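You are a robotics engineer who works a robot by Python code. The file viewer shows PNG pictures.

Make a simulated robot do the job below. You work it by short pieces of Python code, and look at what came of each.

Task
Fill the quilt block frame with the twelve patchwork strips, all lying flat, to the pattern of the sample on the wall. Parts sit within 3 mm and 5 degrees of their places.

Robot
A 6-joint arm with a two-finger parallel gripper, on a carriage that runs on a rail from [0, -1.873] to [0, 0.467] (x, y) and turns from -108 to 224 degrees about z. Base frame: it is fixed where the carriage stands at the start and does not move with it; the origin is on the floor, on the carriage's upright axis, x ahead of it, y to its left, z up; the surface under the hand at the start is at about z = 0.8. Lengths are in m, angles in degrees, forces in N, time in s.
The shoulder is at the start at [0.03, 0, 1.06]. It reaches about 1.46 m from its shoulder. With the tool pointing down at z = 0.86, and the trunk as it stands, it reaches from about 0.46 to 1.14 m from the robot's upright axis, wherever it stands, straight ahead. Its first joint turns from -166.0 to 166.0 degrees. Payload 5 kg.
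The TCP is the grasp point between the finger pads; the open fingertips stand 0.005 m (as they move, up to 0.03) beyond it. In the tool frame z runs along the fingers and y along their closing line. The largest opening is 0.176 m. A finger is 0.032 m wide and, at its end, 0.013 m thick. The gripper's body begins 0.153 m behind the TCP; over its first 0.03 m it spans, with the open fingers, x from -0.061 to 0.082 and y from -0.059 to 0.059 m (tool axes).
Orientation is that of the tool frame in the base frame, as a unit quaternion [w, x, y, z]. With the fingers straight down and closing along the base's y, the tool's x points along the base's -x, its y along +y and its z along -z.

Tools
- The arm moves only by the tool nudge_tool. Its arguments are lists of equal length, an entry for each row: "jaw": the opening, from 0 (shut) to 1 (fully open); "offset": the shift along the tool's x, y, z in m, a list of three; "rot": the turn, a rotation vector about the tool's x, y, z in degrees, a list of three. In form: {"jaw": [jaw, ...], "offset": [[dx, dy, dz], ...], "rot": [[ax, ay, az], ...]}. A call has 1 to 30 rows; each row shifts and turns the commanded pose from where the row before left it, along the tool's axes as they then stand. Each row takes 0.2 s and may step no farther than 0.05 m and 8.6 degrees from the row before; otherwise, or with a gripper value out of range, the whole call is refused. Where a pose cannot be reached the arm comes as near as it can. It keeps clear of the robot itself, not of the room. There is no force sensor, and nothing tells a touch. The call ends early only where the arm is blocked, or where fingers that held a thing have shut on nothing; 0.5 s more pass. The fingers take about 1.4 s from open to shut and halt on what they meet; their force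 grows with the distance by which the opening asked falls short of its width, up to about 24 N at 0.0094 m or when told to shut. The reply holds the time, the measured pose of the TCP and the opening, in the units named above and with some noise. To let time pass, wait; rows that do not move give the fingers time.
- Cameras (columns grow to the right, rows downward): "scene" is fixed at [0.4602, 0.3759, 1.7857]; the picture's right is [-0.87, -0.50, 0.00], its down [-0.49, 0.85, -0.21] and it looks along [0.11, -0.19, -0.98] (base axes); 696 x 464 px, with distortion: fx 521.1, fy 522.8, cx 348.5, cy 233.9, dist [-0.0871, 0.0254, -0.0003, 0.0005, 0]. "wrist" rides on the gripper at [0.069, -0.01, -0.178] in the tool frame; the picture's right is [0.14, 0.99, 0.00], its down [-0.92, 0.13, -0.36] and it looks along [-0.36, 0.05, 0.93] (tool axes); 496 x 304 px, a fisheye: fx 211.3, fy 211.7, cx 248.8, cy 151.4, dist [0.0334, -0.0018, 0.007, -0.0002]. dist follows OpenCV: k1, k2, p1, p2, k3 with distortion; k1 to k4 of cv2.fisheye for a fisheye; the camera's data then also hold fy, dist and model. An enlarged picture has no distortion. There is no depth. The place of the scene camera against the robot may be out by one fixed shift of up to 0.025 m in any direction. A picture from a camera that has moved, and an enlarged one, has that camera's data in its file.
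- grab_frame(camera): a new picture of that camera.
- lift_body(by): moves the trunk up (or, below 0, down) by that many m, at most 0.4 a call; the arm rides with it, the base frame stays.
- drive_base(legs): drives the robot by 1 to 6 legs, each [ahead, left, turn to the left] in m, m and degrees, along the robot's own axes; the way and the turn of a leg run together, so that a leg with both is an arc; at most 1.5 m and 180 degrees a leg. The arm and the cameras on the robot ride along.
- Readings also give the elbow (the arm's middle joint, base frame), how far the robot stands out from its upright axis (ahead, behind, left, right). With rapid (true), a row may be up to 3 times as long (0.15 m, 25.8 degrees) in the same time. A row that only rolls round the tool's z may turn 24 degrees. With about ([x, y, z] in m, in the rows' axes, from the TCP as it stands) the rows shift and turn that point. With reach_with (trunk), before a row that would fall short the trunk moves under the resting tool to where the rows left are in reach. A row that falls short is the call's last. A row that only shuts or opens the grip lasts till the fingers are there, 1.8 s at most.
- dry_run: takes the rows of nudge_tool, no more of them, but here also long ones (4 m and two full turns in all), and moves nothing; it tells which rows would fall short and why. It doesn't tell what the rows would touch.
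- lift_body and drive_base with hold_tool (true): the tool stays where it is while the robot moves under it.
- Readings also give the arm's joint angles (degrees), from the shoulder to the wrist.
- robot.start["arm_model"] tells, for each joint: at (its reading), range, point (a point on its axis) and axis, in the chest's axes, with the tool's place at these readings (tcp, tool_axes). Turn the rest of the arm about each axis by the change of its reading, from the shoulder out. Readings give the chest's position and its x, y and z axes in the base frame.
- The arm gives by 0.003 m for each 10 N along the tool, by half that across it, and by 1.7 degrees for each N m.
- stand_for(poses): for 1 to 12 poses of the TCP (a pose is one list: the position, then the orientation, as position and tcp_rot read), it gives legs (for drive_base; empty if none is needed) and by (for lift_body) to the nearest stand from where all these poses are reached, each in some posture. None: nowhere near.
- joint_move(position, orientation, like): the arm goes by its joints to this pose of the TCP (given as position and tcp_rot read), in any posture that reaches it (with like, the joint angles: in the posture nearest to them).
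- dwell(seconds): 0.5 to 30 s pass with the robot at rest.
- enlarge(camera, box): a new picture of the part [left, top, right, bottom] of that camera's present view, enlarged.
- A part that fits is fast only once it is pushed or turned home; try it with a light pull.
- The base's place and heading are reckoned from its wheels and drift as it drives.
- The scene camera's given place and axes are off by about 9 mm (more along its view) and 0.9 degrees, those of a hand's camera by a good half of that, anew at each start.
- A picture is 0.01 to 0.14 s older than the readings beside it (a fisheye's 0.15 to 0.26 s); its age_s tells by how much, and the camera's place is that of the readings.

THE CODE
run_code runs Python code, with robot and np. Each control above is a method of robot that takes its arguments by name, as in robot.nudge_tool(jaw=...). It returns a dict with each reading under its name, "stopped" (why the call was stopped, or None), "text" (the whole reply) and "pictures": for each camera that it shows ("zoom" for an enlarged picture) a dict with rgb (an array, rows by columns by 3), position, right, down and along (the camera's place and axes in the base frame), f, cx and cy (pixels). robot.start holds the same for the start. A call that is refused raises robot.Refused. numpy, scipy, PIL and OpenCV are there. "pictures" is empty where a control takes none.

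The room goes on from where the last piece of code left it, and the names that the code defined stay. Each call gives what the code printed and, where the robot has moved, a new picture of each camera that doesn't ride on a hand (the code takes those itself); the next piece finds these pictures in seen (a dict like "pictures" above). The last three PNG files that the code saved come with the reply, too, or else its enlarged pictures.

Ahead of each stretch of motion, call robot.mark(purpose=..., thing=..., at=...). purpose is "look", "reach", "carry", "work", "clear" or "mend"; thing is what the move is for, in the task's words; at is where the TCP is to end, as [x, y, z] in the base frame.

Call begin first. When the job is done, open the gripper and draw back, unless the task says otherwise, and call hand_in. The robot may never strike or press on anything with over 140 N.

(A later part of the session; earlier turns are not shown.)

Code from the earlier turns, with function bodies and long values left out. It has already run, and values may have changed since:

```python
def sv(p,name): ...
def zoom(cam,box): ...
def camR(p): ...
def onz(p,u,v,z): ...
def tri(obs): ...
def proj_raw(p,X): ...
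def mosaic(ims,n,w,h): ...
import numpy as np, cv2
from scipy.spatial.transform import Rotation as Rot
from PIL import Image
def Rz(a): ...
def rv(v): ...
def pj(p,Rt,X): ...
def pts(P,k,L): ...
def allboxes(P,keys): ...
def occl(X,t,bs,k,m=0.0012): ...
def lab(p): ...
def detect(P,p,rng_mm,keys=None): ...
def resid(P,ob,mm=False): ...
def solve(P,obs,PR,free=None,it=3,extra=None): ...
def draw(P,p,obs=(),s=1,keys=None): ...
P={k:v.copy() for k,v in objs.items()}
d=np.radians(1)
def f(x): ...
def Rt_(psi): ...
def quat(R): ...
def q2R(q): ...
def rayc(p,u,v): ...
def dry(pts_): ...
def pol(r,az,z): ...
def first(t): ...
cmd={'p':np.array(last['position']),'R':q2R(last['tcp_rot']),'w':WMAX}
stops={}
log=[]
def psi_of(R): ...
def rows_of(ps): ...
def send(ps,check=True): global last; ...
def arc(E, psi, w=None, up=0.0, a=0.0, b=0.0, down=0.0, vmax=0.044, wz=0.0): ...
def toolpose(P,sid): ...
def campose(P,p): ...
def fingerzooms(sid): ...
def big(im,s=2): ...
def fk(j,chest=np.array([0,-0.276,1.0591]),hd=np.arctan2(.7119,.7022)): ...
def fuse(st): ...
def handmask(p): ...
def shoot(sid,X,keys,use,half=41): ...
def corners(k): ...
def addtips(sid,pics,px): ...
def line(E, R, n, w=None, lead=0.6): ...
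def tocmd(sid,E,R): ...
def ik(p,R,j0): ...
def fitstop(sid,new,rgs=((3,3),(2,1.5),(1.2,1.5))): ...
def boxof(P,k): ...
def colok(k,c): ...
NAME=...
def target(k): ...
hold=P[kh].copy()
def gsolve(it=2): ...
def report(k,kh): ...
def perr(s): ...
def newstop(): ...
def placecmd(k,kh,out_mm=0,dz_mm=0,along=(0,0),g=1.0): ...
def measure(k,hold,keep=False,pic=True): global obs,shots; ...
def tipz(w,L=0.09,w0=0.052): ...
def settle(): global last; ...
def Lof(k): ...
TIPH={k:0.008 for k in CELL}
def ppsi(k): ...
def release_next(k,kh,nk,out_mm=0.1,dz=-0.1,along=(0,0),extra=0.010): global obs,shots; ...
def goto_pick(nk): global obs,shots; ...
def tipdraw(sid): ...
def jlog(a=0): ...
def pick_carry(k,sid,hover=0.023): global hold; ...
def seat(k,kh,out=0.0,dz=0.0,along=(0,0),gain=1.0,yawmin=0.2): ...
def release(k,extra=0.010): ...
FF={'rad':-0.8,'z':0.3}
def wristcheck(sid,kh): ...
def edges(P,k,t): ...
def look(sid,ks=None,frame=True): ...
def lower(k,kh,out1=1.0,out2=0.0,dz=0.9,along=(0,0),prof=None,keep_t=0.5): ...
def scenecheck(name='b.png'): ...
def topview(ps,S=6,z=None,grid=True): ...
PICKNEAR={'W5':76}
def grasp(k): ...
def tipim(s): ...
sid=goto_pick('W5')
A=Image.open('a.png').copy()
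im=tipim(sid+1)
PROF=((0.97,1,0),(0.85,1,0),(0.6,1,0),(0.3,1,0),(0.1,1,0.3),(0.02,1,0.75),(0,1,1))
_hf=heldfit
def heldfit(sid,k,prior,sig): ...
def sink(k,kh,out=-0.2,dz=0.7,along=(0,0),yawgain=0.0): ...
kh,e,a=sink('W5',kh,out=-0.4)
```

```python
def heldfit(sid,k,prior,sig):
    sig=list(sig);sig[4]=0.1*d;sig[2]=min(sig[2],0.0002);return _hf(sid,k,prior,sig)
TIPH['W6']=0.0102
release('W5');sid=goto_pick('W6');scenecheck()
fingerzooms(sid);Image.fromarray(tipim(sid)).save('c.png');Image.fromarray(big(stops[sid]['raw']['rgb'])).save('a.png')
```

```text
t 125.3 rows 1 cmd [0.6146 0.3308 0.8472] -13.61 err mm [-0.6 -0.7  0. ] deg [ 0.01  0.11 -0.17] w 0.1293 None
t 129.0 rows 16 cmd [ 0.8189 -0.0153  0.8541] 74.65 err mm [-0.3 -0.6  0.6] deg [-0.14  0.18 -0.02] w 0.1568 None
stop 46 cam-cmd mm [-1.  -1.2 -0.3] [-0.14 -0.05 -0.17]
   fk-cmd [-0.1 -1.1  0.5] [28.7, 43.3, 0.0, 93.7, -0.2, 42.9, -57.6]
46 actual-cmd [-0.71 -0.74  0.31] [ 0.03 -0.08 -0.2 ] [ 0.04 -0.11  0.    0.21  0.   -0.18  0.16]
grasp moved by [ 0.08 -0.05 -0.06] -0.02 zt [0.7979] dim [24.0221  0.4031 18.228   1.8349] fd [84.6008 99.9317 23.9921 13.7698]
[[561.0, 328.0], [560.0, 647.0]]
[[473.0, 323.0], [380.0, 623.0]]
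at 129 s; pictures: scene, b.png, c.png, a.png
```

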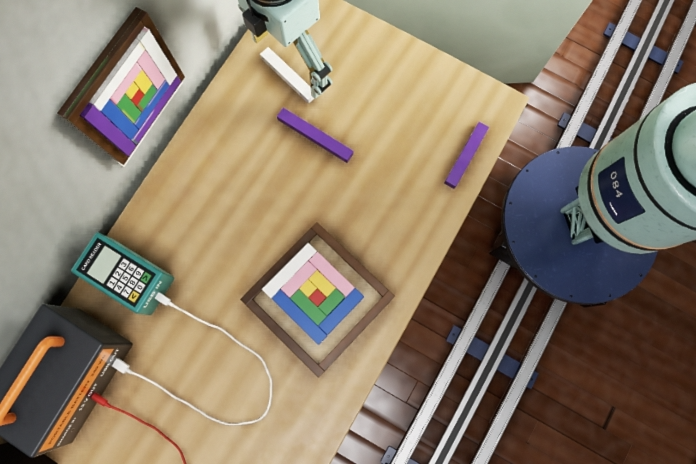

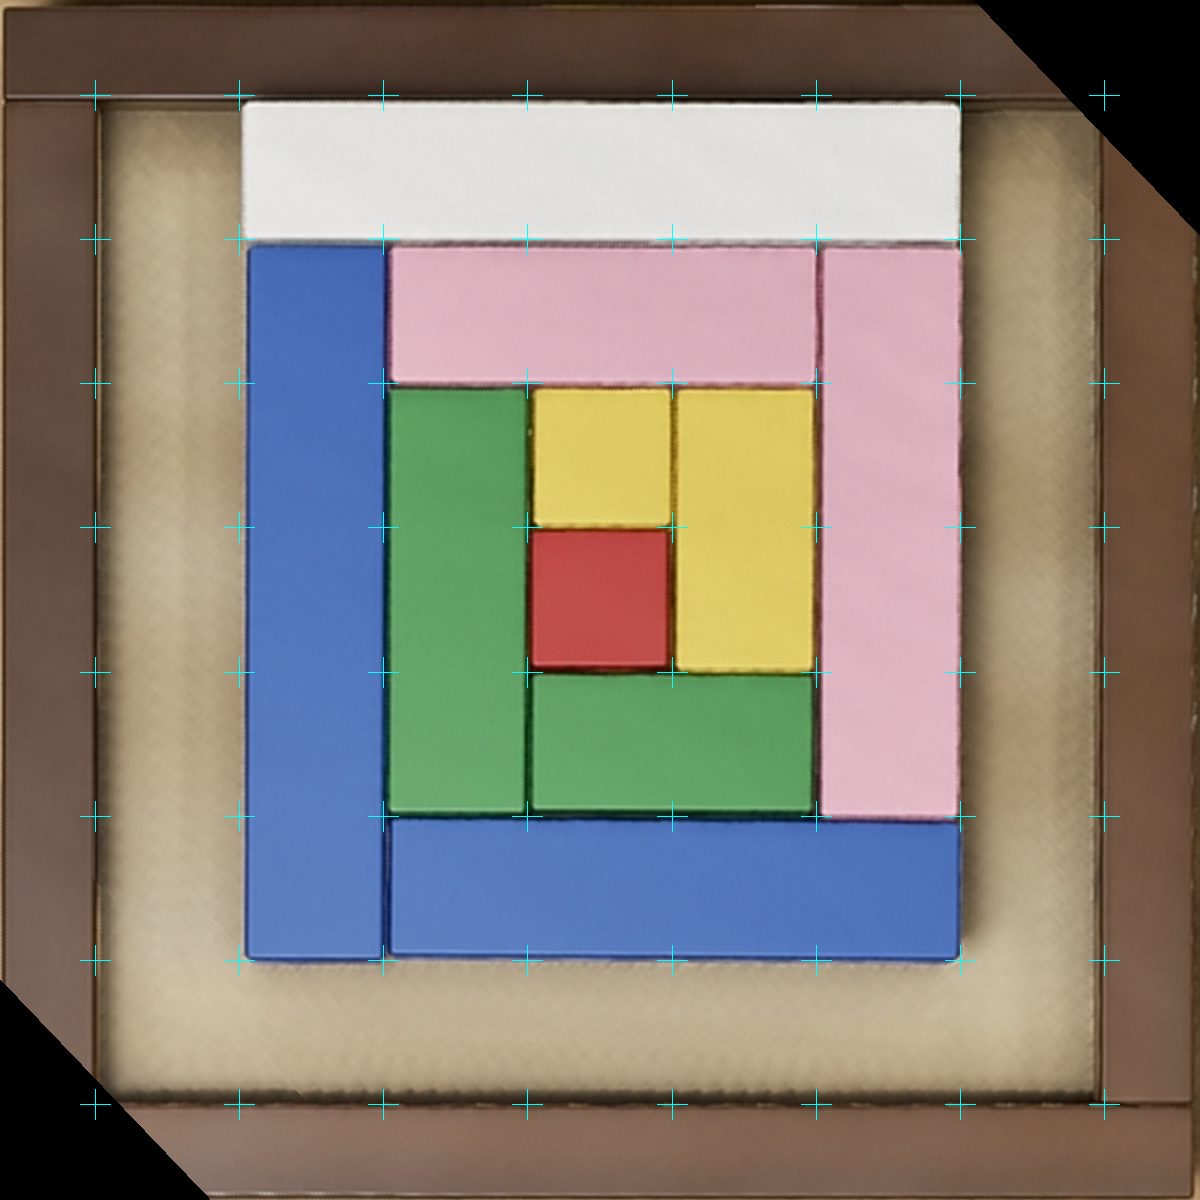

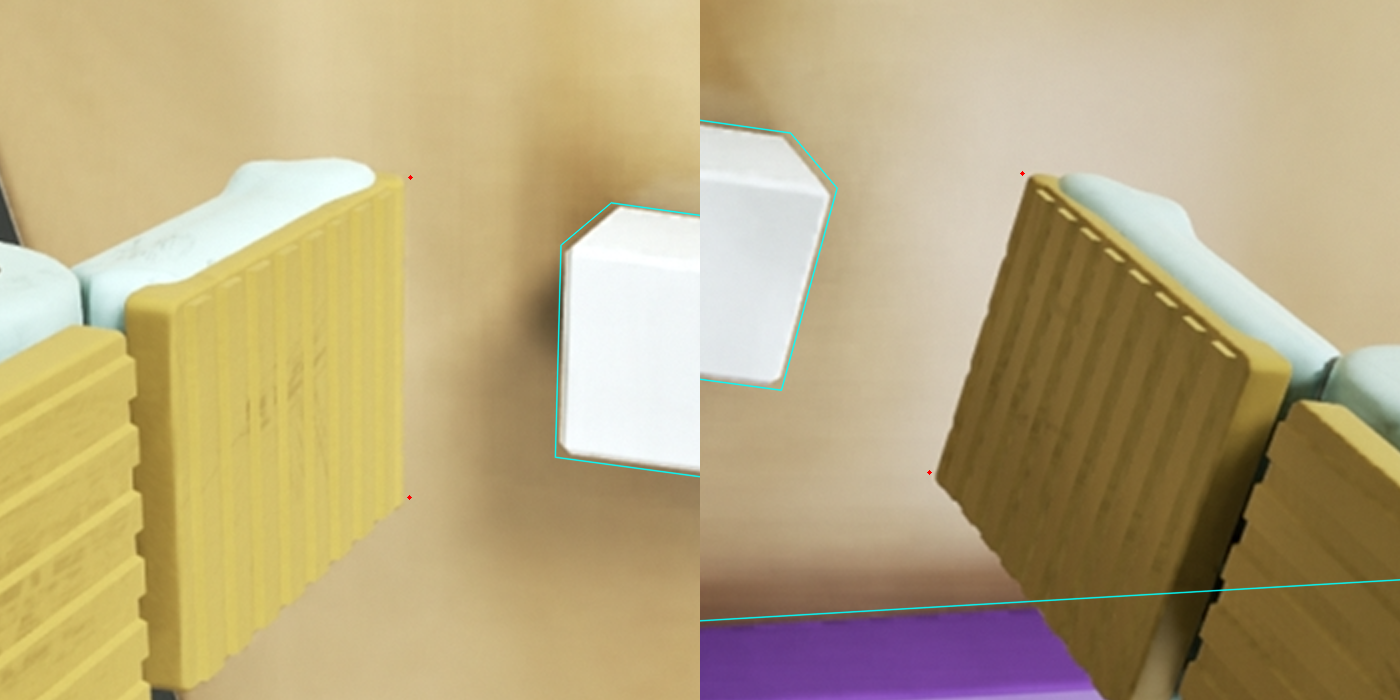

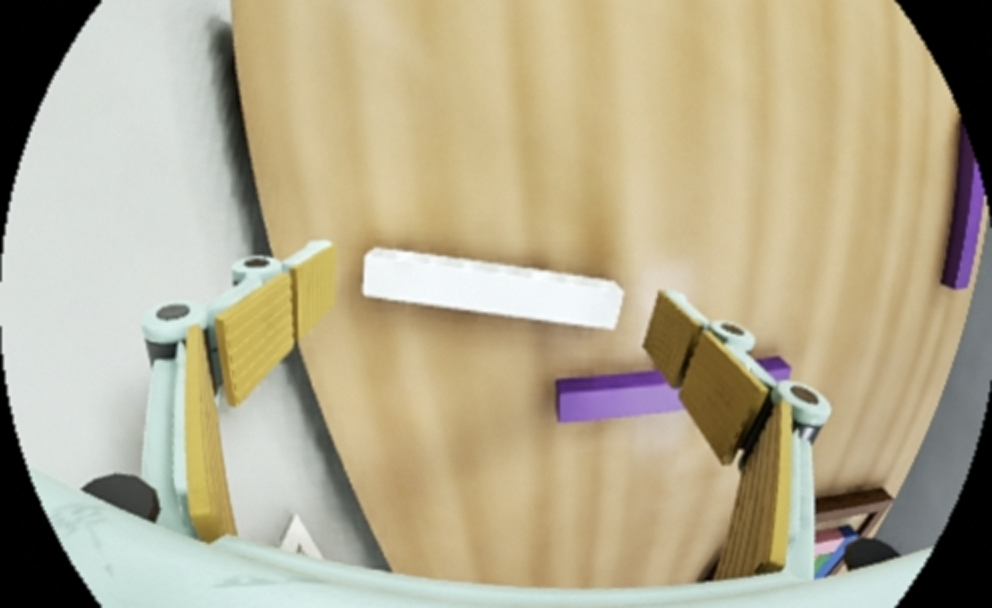

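```python
kh,e,a=pick_carry('W6',sid,0.024);A=Image.open('a.png').copy();im=tipim(sid+1);A.save('a.png');Image.fromarray(im).save('c.png');print('tip above strip bottom',hold[2]+0.0091-tipz(Lof('W6')))
```

```text
t 131.3 rows 6 cmd [ 0.8193 -0.015   0.8258] 74.63 err mm [-1.2 -0.2 -0.5] deg [-0.16  0.02 -0.06] w 0.1436 None
stop 47 cam-cmd mm [-1.3 -0.6 -0. ] [-0.16  0.02 -0.02]
   fk-cmd [-0.5 -1.3  0.1] [28.7, 45.1, 0.0, 94.1, -0.2, 40.9, -57.6]
expected in hand [-7.1  1.2 18.7]
W6h47 [-7.68  0.11 18.92] [ 0.09  0.03 -0.01] sd [0.06 0.11 0.14]
t 134.4 rows 13 cmd [0.5304 0.2677 0.8637] 76.29 err mm [-2.6 -0.8  0.5] deg [ 0.07 -0.09  0.06] w 0.1436 None
stop 48 cam-cmd mm [-3.1  0.7  1.2] [ 0.14  0.03 -0.05]
   fk-cmd [-2.1 -1.  -0.3] [-0.4, 36.3, 0.0, 108.7, 0.0, 35.0, -30.4]
W6h48 [-7.7   0.27 19.  ] [0.17 0.06 0.04] sd [0.06 0.11 0.15]
W6h48 off (up,left,z) mm [-2.6  -1.18 24.72] yaw -0.1 tilt [-0.23 -0.03]
48 actual-cmd [-2.54 -0.13  0.75] [ 0.08 -0.08 -0.06] [-0.14 -0.2   0.    0.33 -0.01 -0.24  0.2 ]
[[557.0, 333.0], [550.0, 654.0]]
[[486.0, 330.0], [397.0, 634.0]]
tip above strip bottom 0.010080264147734903
at 135 s; pictures: scene, a.png, c.png
```

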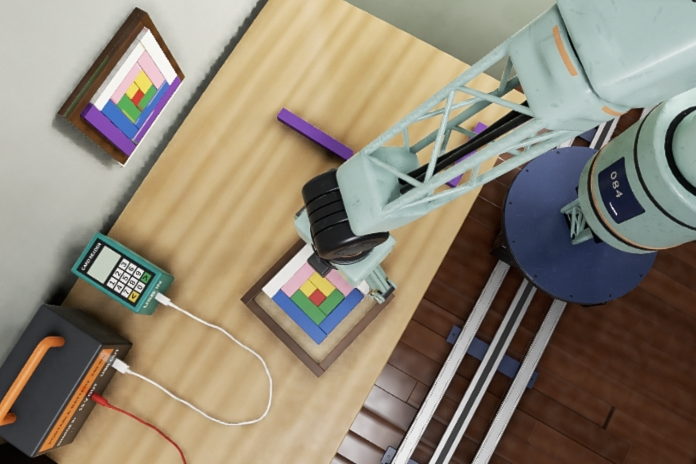

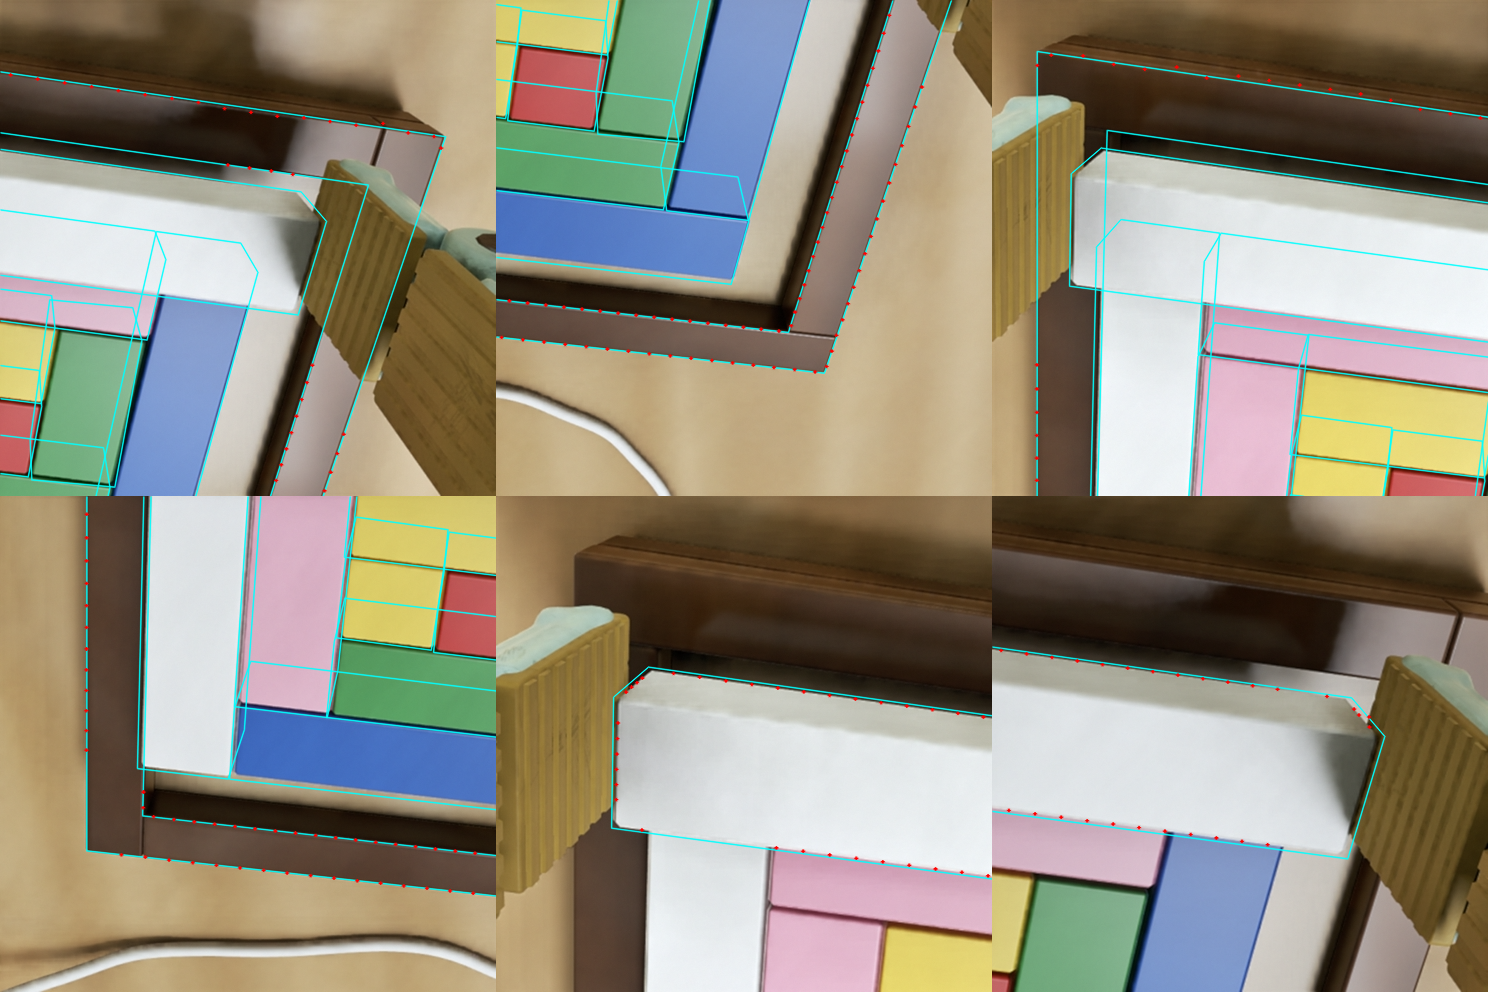

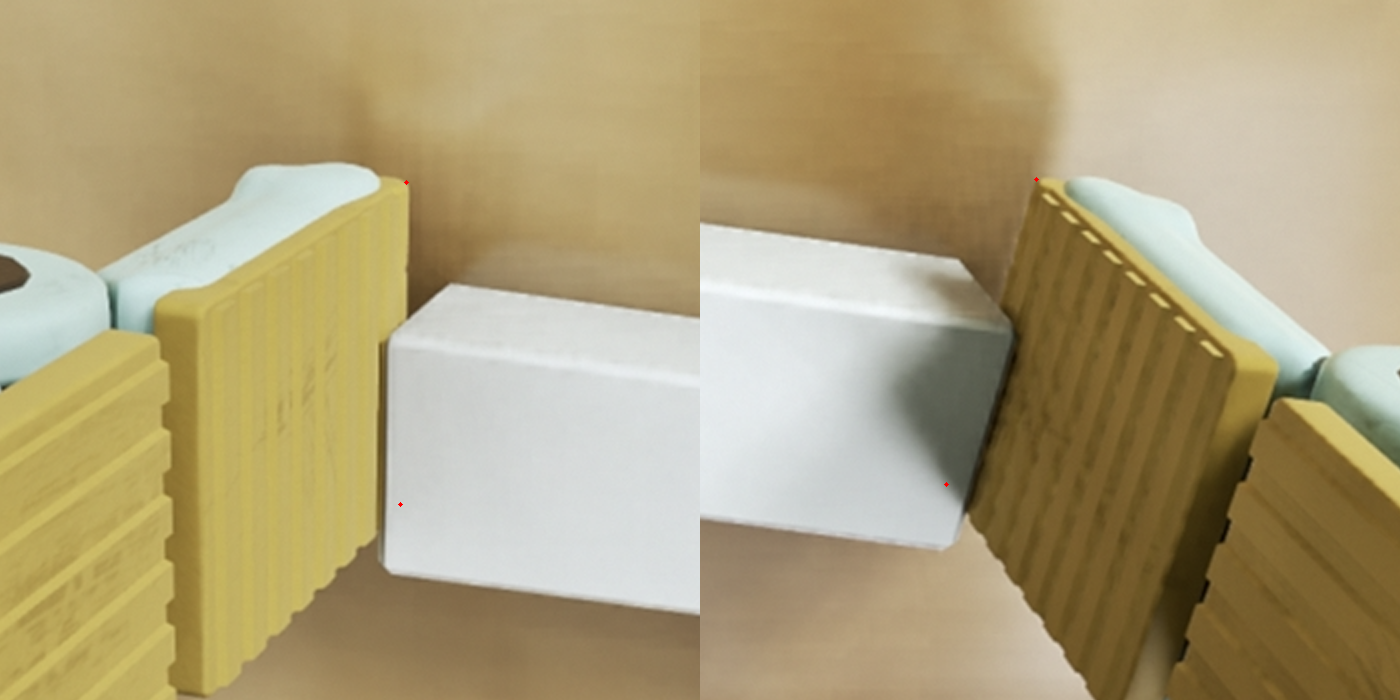

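```python
FF.update(rad=-1.1,z=0.3)
kh,e,a=lower('W6',kh,1.8,-0.4,dz=14.0,along=(-0.4,0),prof=PROF,keep_t=0.2);jlog(len(log)-2)
```

```text
t 136.6 rows 7 cmd [0.5314 0.2691 0.8534] 76.34 err mm [-0.5 -2.1  2. ] deg [ 0.07 -0.09  0.01] w 0.1436 None
stop 49 cam-cmd mm [-1.2 -2.1  1.1] [-0.   -0.08 -0.11]
   fk-cmd [-1.1 -2.1  0.6] [-0.3, 37.0, 0.0, 108.8, 0.0, 34.1, -30.6]
W6h49 [-7.73  0.3  19.01] [0.17 0.07 0.08] sd [0.06 0.1  0.14]
W6h49 off (up,left,z) mm [-0.28 -1.27 14.25] yaw -0.12 tilt [-0.14 -0.16]
49 actual-cmd [-1.28 -2.28  0.55] [ 0.22 -0.02 -0.08] [ 0.12 -0.24  0.    0.47  0.26 -0.41 -0.25]
rad,tan,z before [-1.87  1.73  0.75] after [-2.53 -0.68  0.55]
55 move [-29.01  -8.71  14.32  -0.    -5.61  27.35] err [-0.07 -0.1   0.28  0.11 -0.18  0.06]
56 move [-0.02  0.8   0.02 -0.   -0.82 -0.03] err [ 0.05 -0.2   0.36  0.01 -0.26 -0.01]
at 137 s; pictures: scene, a.png
```

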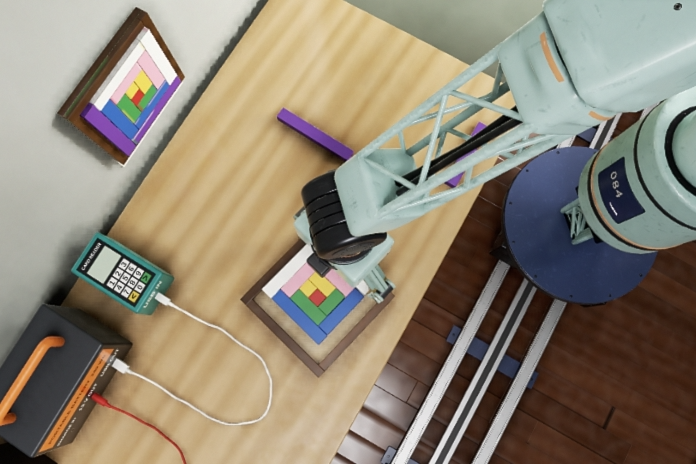

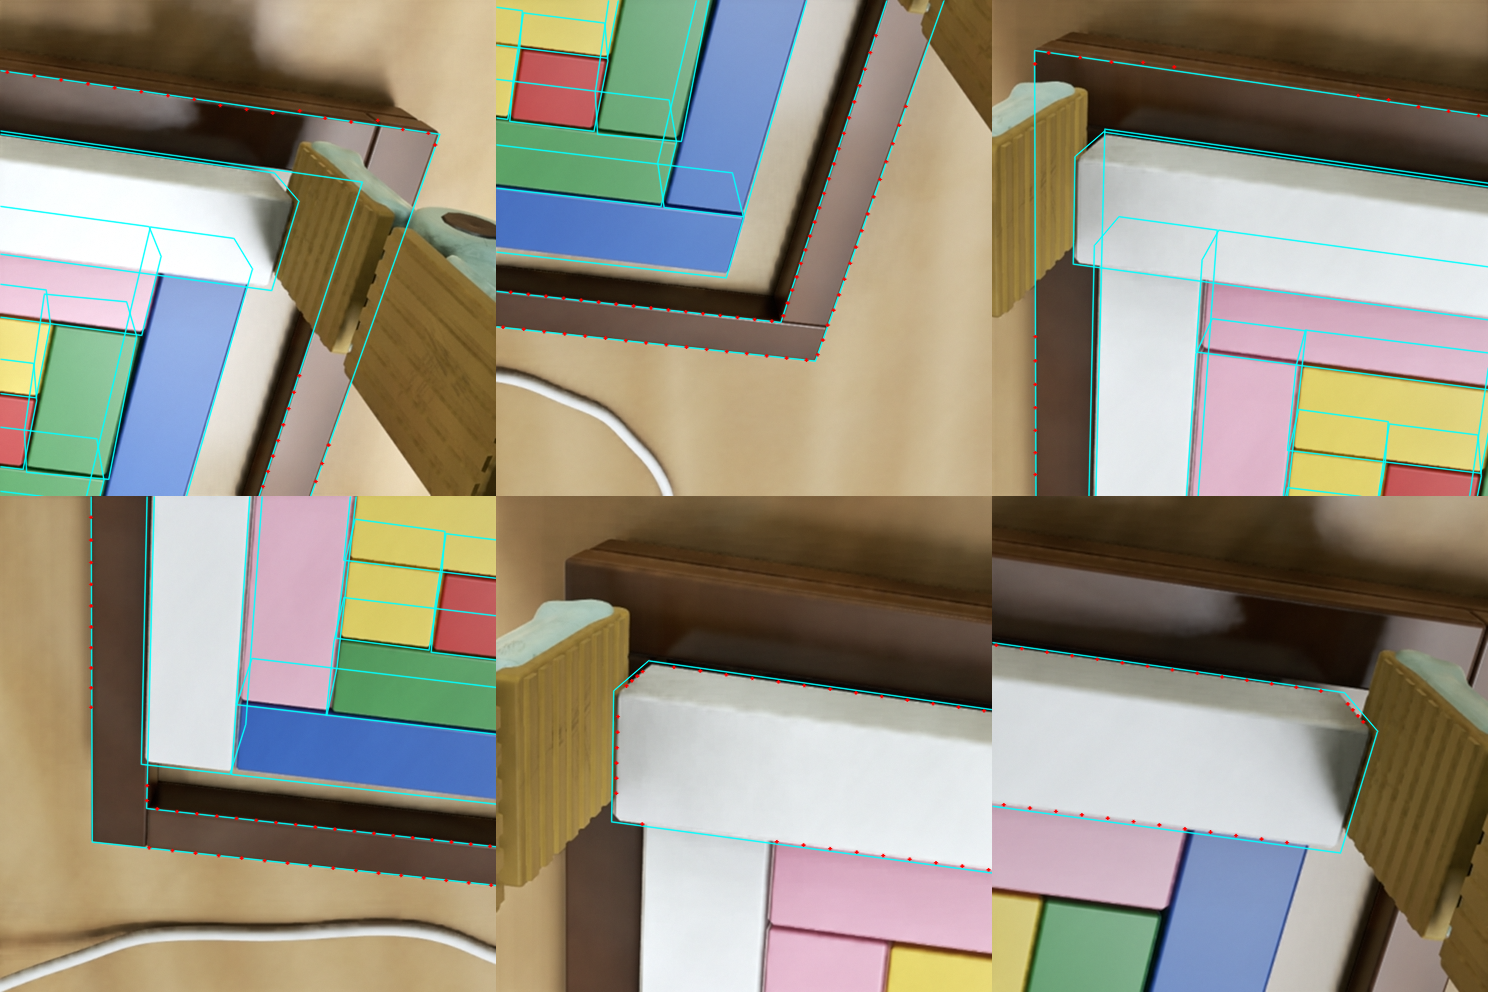

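```python
kh,e,a=seat('W6',kh,out=-0.4,dz=13.3,along=(-0.5,0));jlog(len(log)-1)
```

```text
t 137.7 rows 1 cmd [0.5316 0.2708 0.8524] 76.34 err mm [-0.9 -1.   0.8] deg [-0.09 -0.07  0.01] w 0.1436 None
stop 50 cam-cmd mm [-1.2 -1.7  0.2] [-0.03 -0.04 -0.07]
   fk-cmd [-1.4 -2.1  0. ] [-0.4, 37.2, 0.0, 108.6, 0.0, 34.2, -30.5]
W6h50 [-7.77  0.09 19.14] [0.17 0.07 0.  ] sd [0.06 0.1  0.13]
W6h50 off (up,left,z) mm [-0.09  0.86 12.65] yaw -0.07 tilt [-0.18 -0.12]
50 actual-cmd [-1.02 -1.91  0.04] [ 0.18 -0.06 -0.11] [ 0.09 -0.18  0.    0.43  0.15 -0.42 -0.1 ]
57 move [-0.08  0.14 -0.16  0.    0.02  0.08] err [ 0.03 -0.04  0.23  0.01 -0.18  0.01]
at 138 s; pictures: scene, a.png
```

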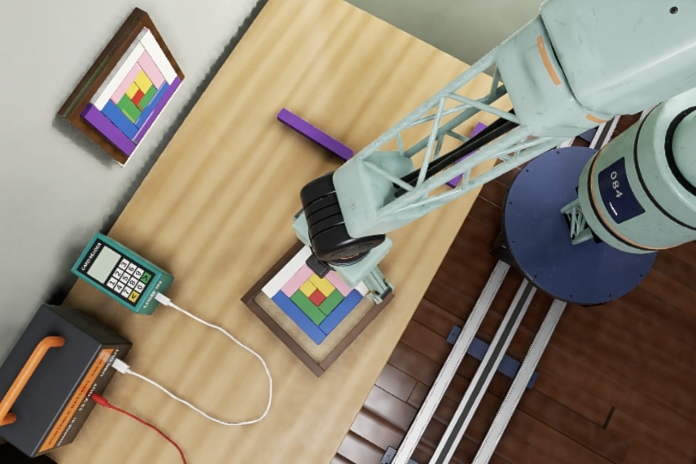

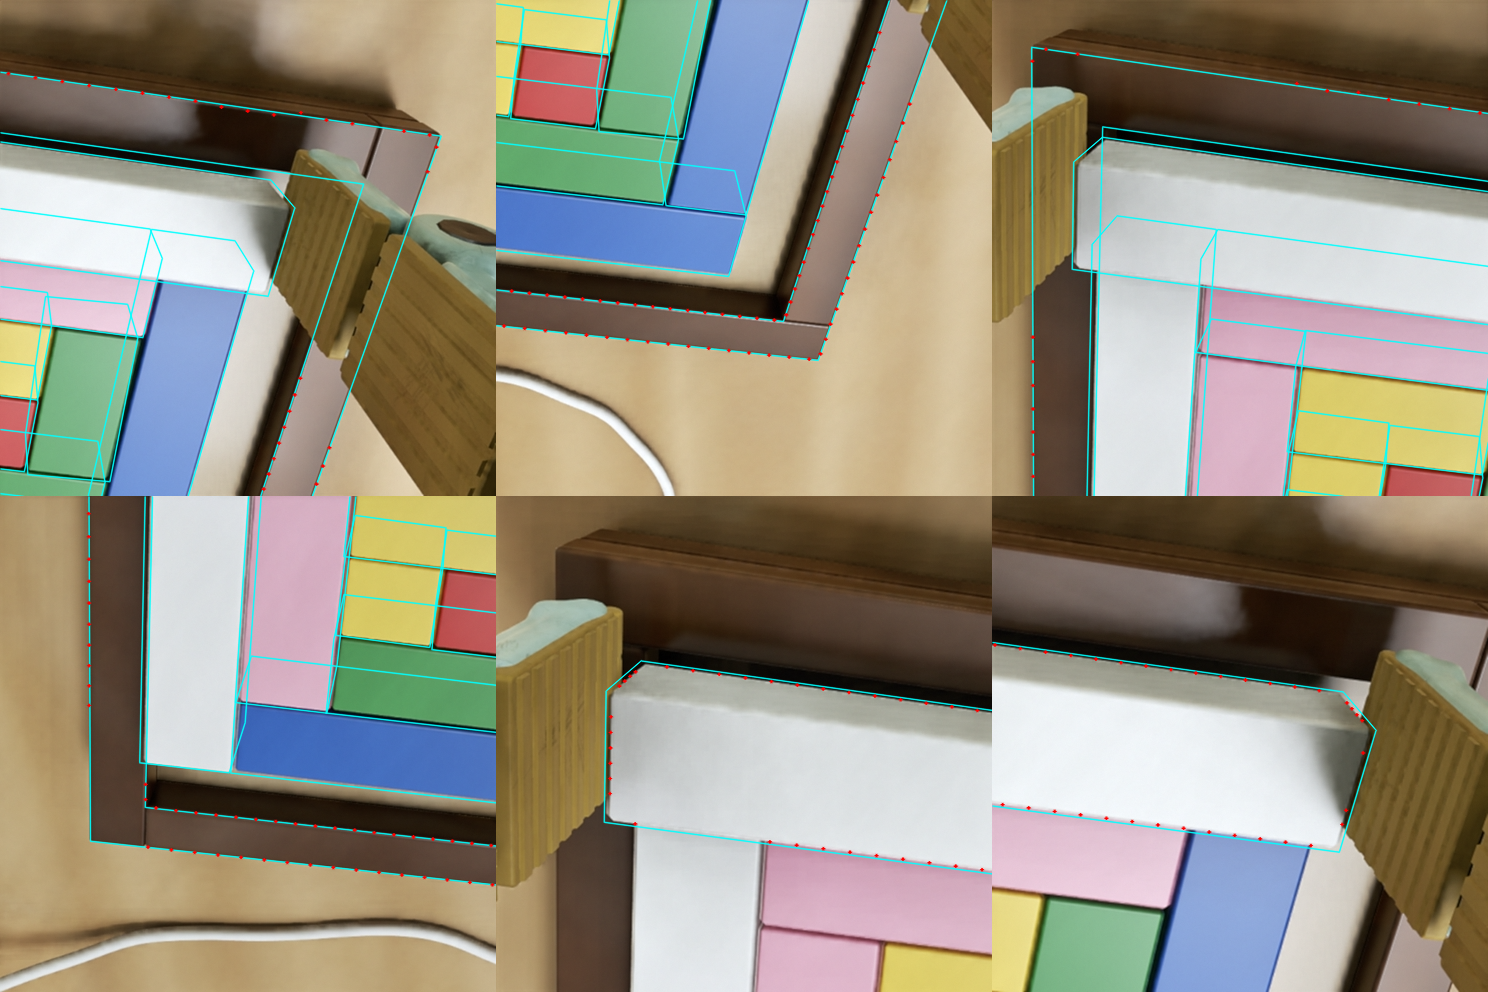

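```python
kh,e,a=sink('W6',kh,out=-0.55,dz=0.7,along=(-0.4,0));jlog(len(log)-1)
```

```text
t 139.4 rows 5 cmd [0.5312 0.2705 0.8405] 76.34 err mm [-0.3 -1.9  1. ] deg [-0.16  0.02 -0.15] w 0.1436 None
stop 51 cam-cmd mm [-0.7 -0.5  1.8] [-0.06  0.04 -0.06]
   fk-cmd [-1.1 -1.9 -0.5] [-0.4, 38.1, 0.0, 108.8, 0.0, 33.2, -30.5]
W6h51 [-7.88  0.03 19.2 ] [ 0.19  0.04 -0.01] sd [0.09 0.12 0.16]
W6h51 off (up,left,z) mm [-0.14  1.09  1.15] yaw -0.04 tilt [-0.16 -0.18]
51 actual-cmd [-0.71 -1.55  0.55] [ 0.21 -0.03 -0.09] [ 0.1  -0.18  0.    0.35  0.24 -0.34 -0.21]
58 move [-0.01  0.8   0.33 -0.   -1.13  0.01] err [ 0.04 -0.04  0.1   0.01  0.05  0.  ]
at 140 s; pictures: scene, a.png
```

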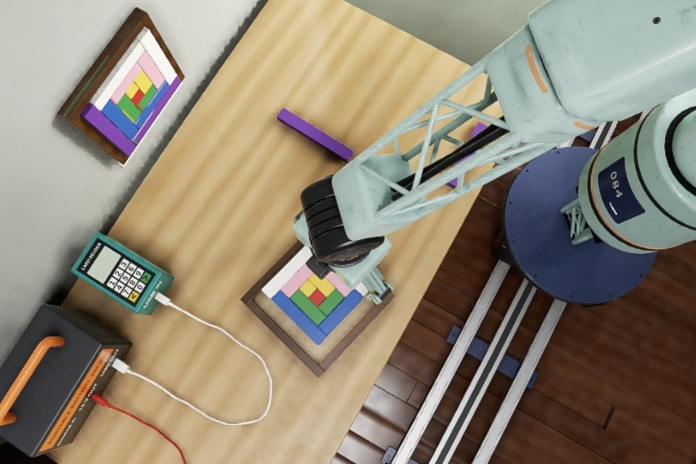

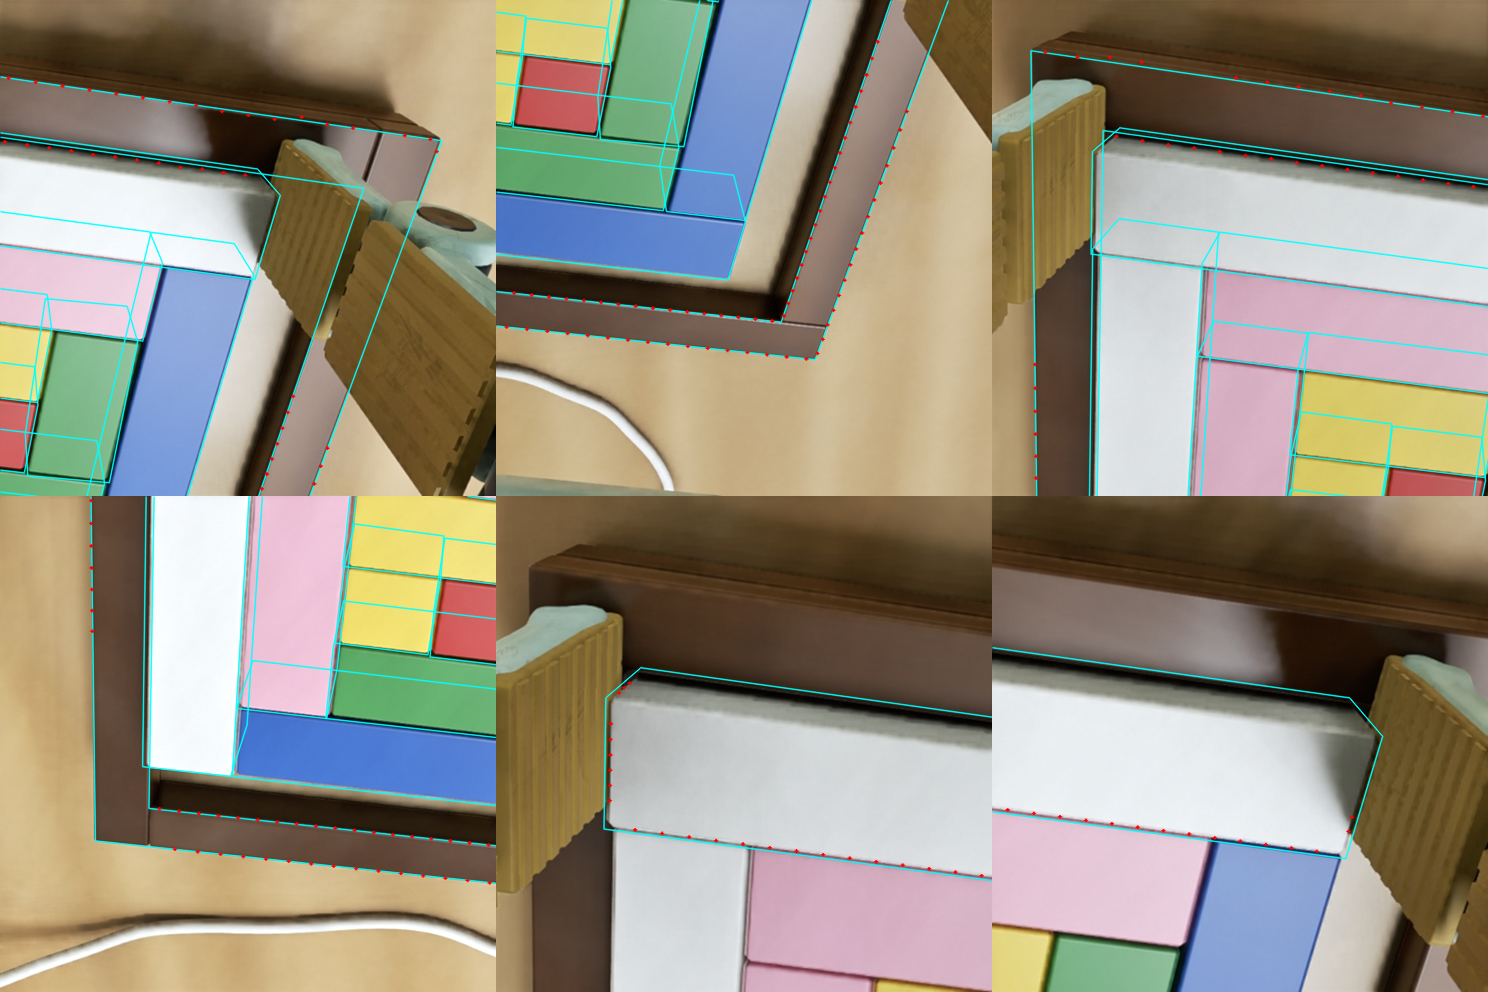

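```python
TIPH['P6']=0.0106
release('W6');sid=goto_pick('P6');scenecheck()
kh,e,a=pick_carry('P6',sid,0.024);print('tip above strip bottom',hold[2]+0.0091-tipz(Lof('P6')))
```

```text
t 140.9 rows 1 cmd [0.5312 0.2705 0.8405] 76.34 err mm [-0.2 -1.9  0.9] deg [-0.   -0.   -0.15] w 0.1533 None
t 144.2 rows 14 cmd [ 0.4202 -0.0391  0.8544] -0.56 err mm [-1.3 -0.7  0.9] deg [ 0.23 -0.12 -0.13] w 0.1568 None
stop 52 cam-cmd mm [-0.3 -0.7  1.6] [ 0.11  0.08 -0.07]
   fk-cmd [-1.1 -1.7  0.2] [17.2, 23.7, 0.0, 143.3, 0.4, 13.0, 28.4]
52 actual-cmd [-0.75 -1.59  0.78] [ 0.08  0.03 -0.12] [ 0.2  -0.15  0.    0.15  0.39 -0.02 -0.46]
grasp moved by [-0.01  0.07  0.  ] -0.0 zt [0.7978] dim [24.019   0.4013 18.2329  1.8419] fd [84.5956 99.917  23.9978 13.7683]
t 146.9 rows 6 cmd [ 0.4206 -0.0382  0.826 ] -0.56 err mm [-1.  -0.3  1.4] deg [ 0.11 -0.   -0.02] w 0.1437 None
stop 53 cam-cmd mm [-0.8 -0.4  0.5] [ 0.01  0.06 -0.08]
   fk-cmd [-1.3 -1.6  0.1] [17.1, 27.1, 0.0, 144.0, 0.6, 9.0, 28.3]
expected in hand [-7.7 -0.  19.7]
P6h53 [-7.   -0.06 20.17] [ 0.12 -0.01 -0.16] sd [0.06 0.09 0.13]
t 149.9 rows 13 cmd [0.4576 0.3558 0.8649] -13.71 err mm [-1.  -0.6 -1. ] deg [-0.09  0.24  0.16] w 0.1437 None
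stop 54 cam-cmd mm [-1.5 -1.5  0.5] [-0.04  0.39  0.21]
   fk-cmd [-1.1 -0.8 -0.8] [-9.0, 37.6, 0.0, 105.5, 0.3, 37.1, 67.7]
P6h54 [-7.06 -0.03 20.36] [ 0.14 -0.03 -0.14] sd [0.05 0.08 0.11]
P6h54 off (up,left,z) mm [-1.41 -1.13 23.42] yaw 0.28 tilt [0.11 0.2 ]
54 actual-cmd [-1.18 -0.9  -0.37] [-0.03  0.15  0.14] [ 0.01 -0.02  0.    0.12  0.17  0.01 -0.29]
tip above strip bottom 0.011327404936617193
at 150 s; pictures: scene, b.png, a.png
```

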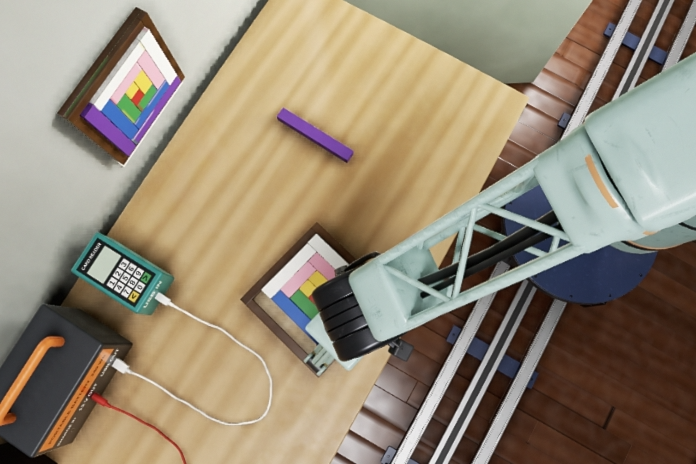

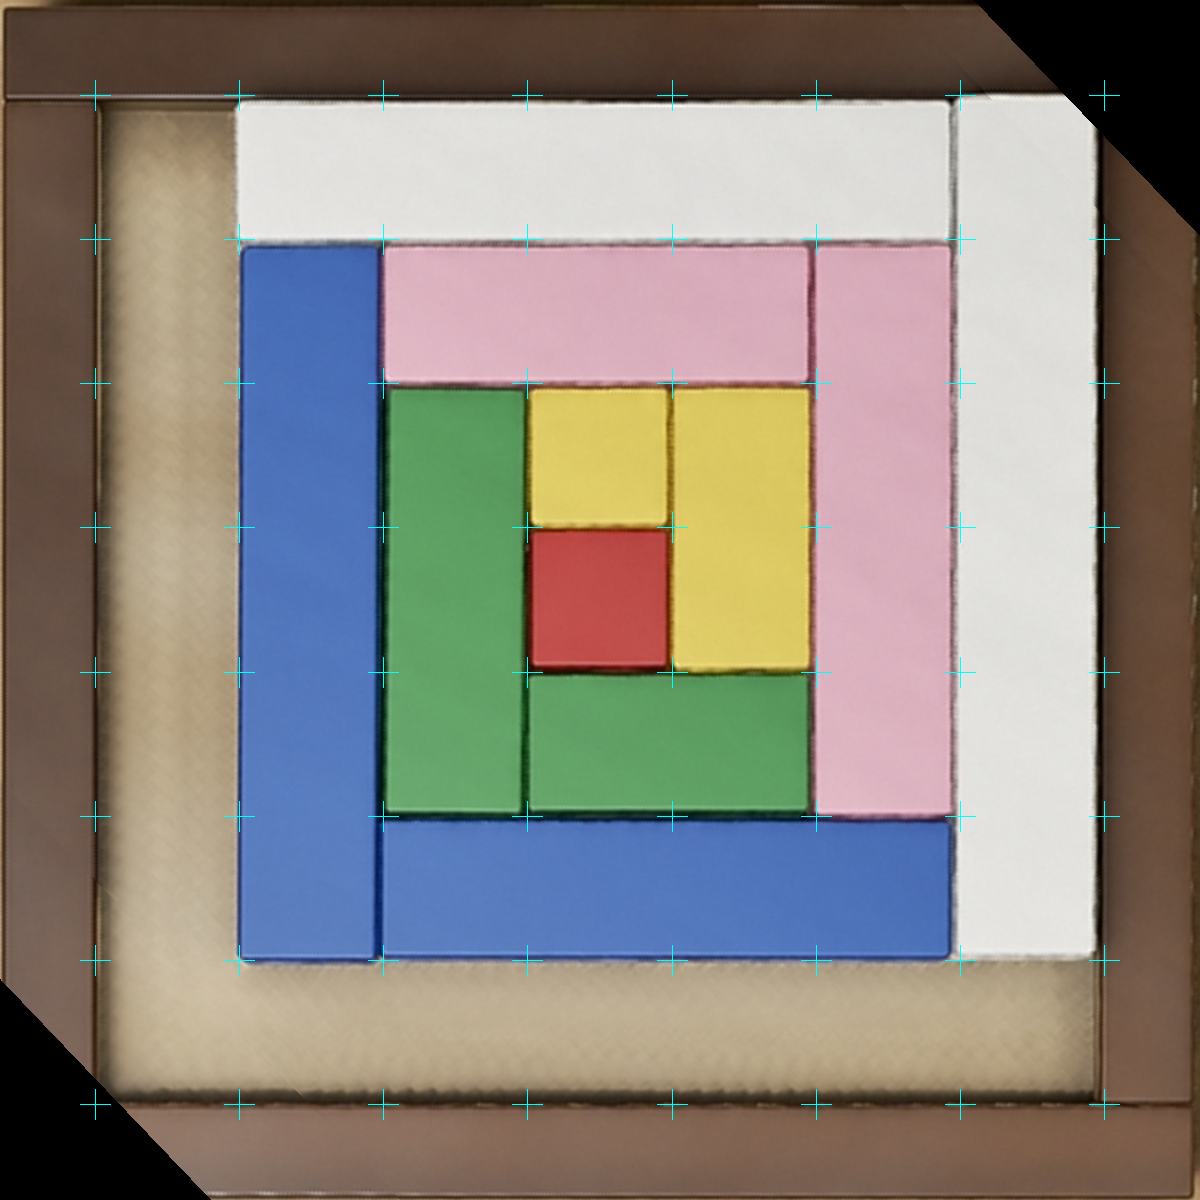

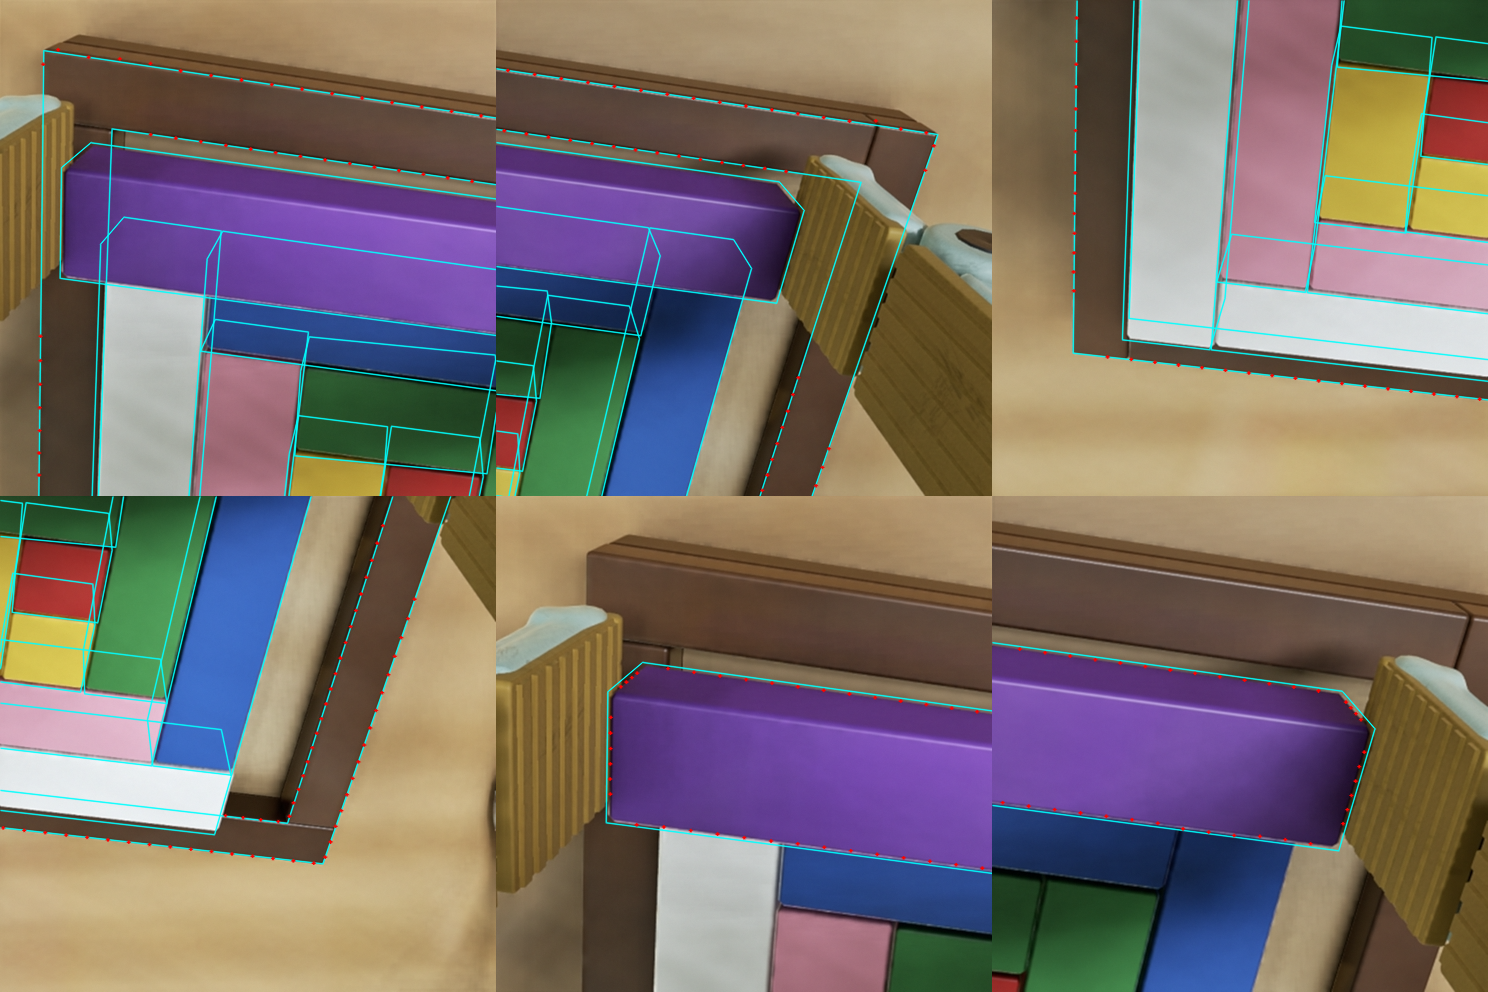

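```python
FF.update(rad=-1.8,z=0.3)
kh,e,a=lower('P6',kh,1.6,-0.35,dz=14.0,along=(0,0.45),prof=PROF,keep_t=0.3);jlog(len(log)-2)
```

```text
t 152.1 rows 7 cmd [0.4596 0.3574 0.8548] -13.85 err mm [-1.8 -2.7  0.3] deg [-0.19  0.37  0.29] w 0.1437 None
stop 55 cam-cmd mm [-1.  -0.9  0.4] [-0.01  0.26  0.34]
   fk-cmd [-1.2 -1.9  0.1] [-8.9, 38.3, 0.0, 105.5, 0.3, 36.4, 67.6]
P6h55 [-7.1  -0.02 20.43] [ 0.15 -0.03 -0.14] sd [0.05 0.08 0.11]
P6h55 off (up,left,z) mm [-0.06  0.45 14.05] yaw 0.26 tilt [0.19 0.24]
55 actual-cmd [-1.58 -1.31  0.43] [-0.03  0.23  0.25] [ 0.03 -0.09  0.    0.14  0.28  0.11 -0.51]
rad,tan,z before [-1.42  0.43 -0.37] after [-1.99  0.51  0.43]
62 move [-25.98  10.4  -38.39   0.02  27.98  39.12] err [ 0.04  0.05  0.12  0.31  0.04 -0.45]
63 move [ 0.06  0.81 -0.1  -0.   -0.71  0.08] err [ 0.09 -0.06  0.12  0.31  0.14 -0.63]
at 153 s; pictures: scene, a.png
```

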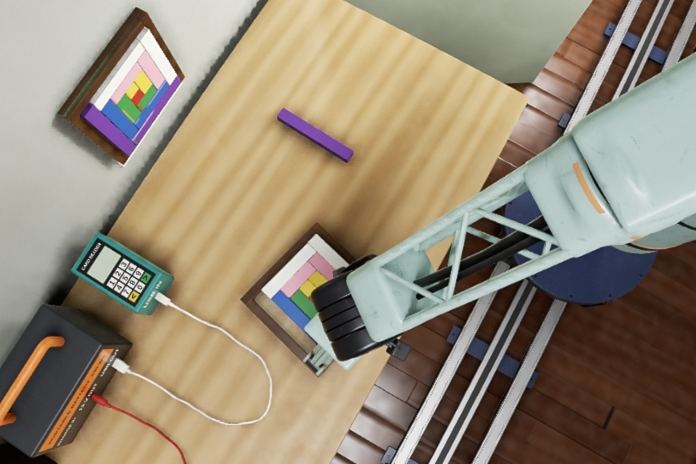

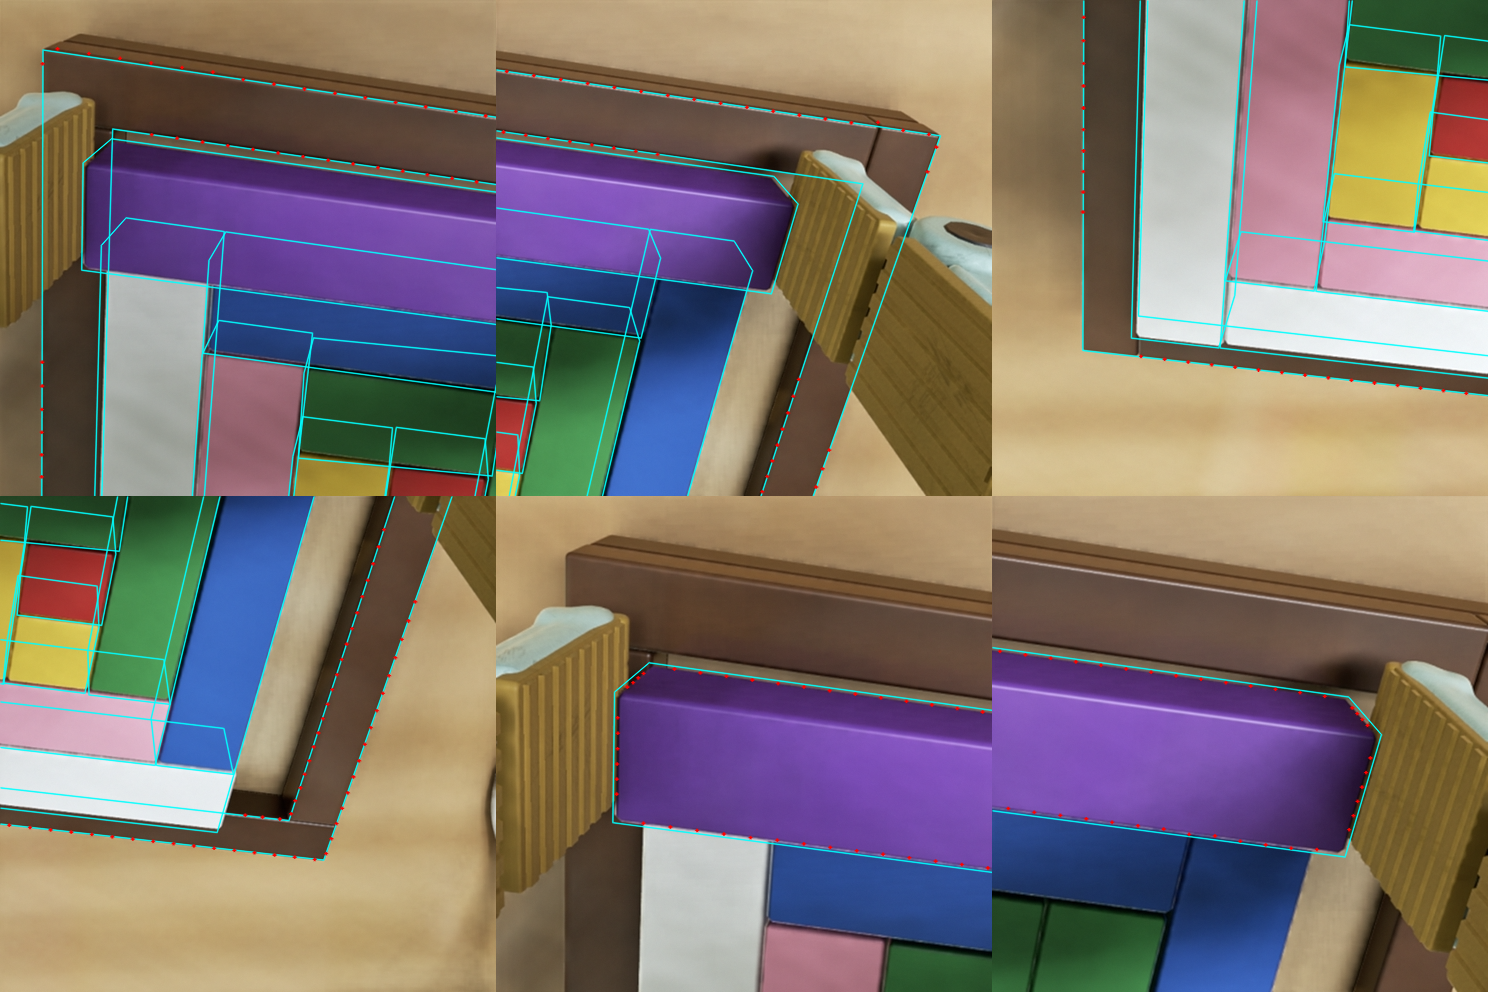

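```python
kh,e,a=sink('P6',kh,out=-0.25,dz=0.7,along=(0,0.3),yawgain=0.5);jlog(len(log)-1)
```

```text
t 153.9 rows 5 cmd [0.4599 0.3572 0.8414] -13.98 err mm [-0.1 -1.4 -0. ] deg [ 0.03  0.23 -0.05] w 0.1437 None
stop 56 cam-cmd mm [-0.1 -0.8  0.3] [-0.05  0.29 -0.11]
   fk-cmd [-1.  -1.  -0.8] [-8.9, 39.3, 0.0, 105.7, 0.3, 35.2, 68.0]
P6h56 [-7.9  -0.07 20.26] [ 0.12 -0.02 -0.18] sd [0.07 0.09 0.13]
P6h56 off (up,left,z) mm [1.73 0.61 0.48] yaw -0.19 tilt [0.21 0.18]
56 actual-cmd [-0.81 -1.11  0.04] [-0.    0.24 -0.1 ] [ 0.08 -0.04  0.    0.08  0.33  0.1  -0.26]
64 move [ 0.03  0.89  0.3  -0.   -1.19  0.1 ] err [ 0.16  0.05  0.12  0.31  0.14 -0.34]
at 154 s; pictures: scene, a.png
```

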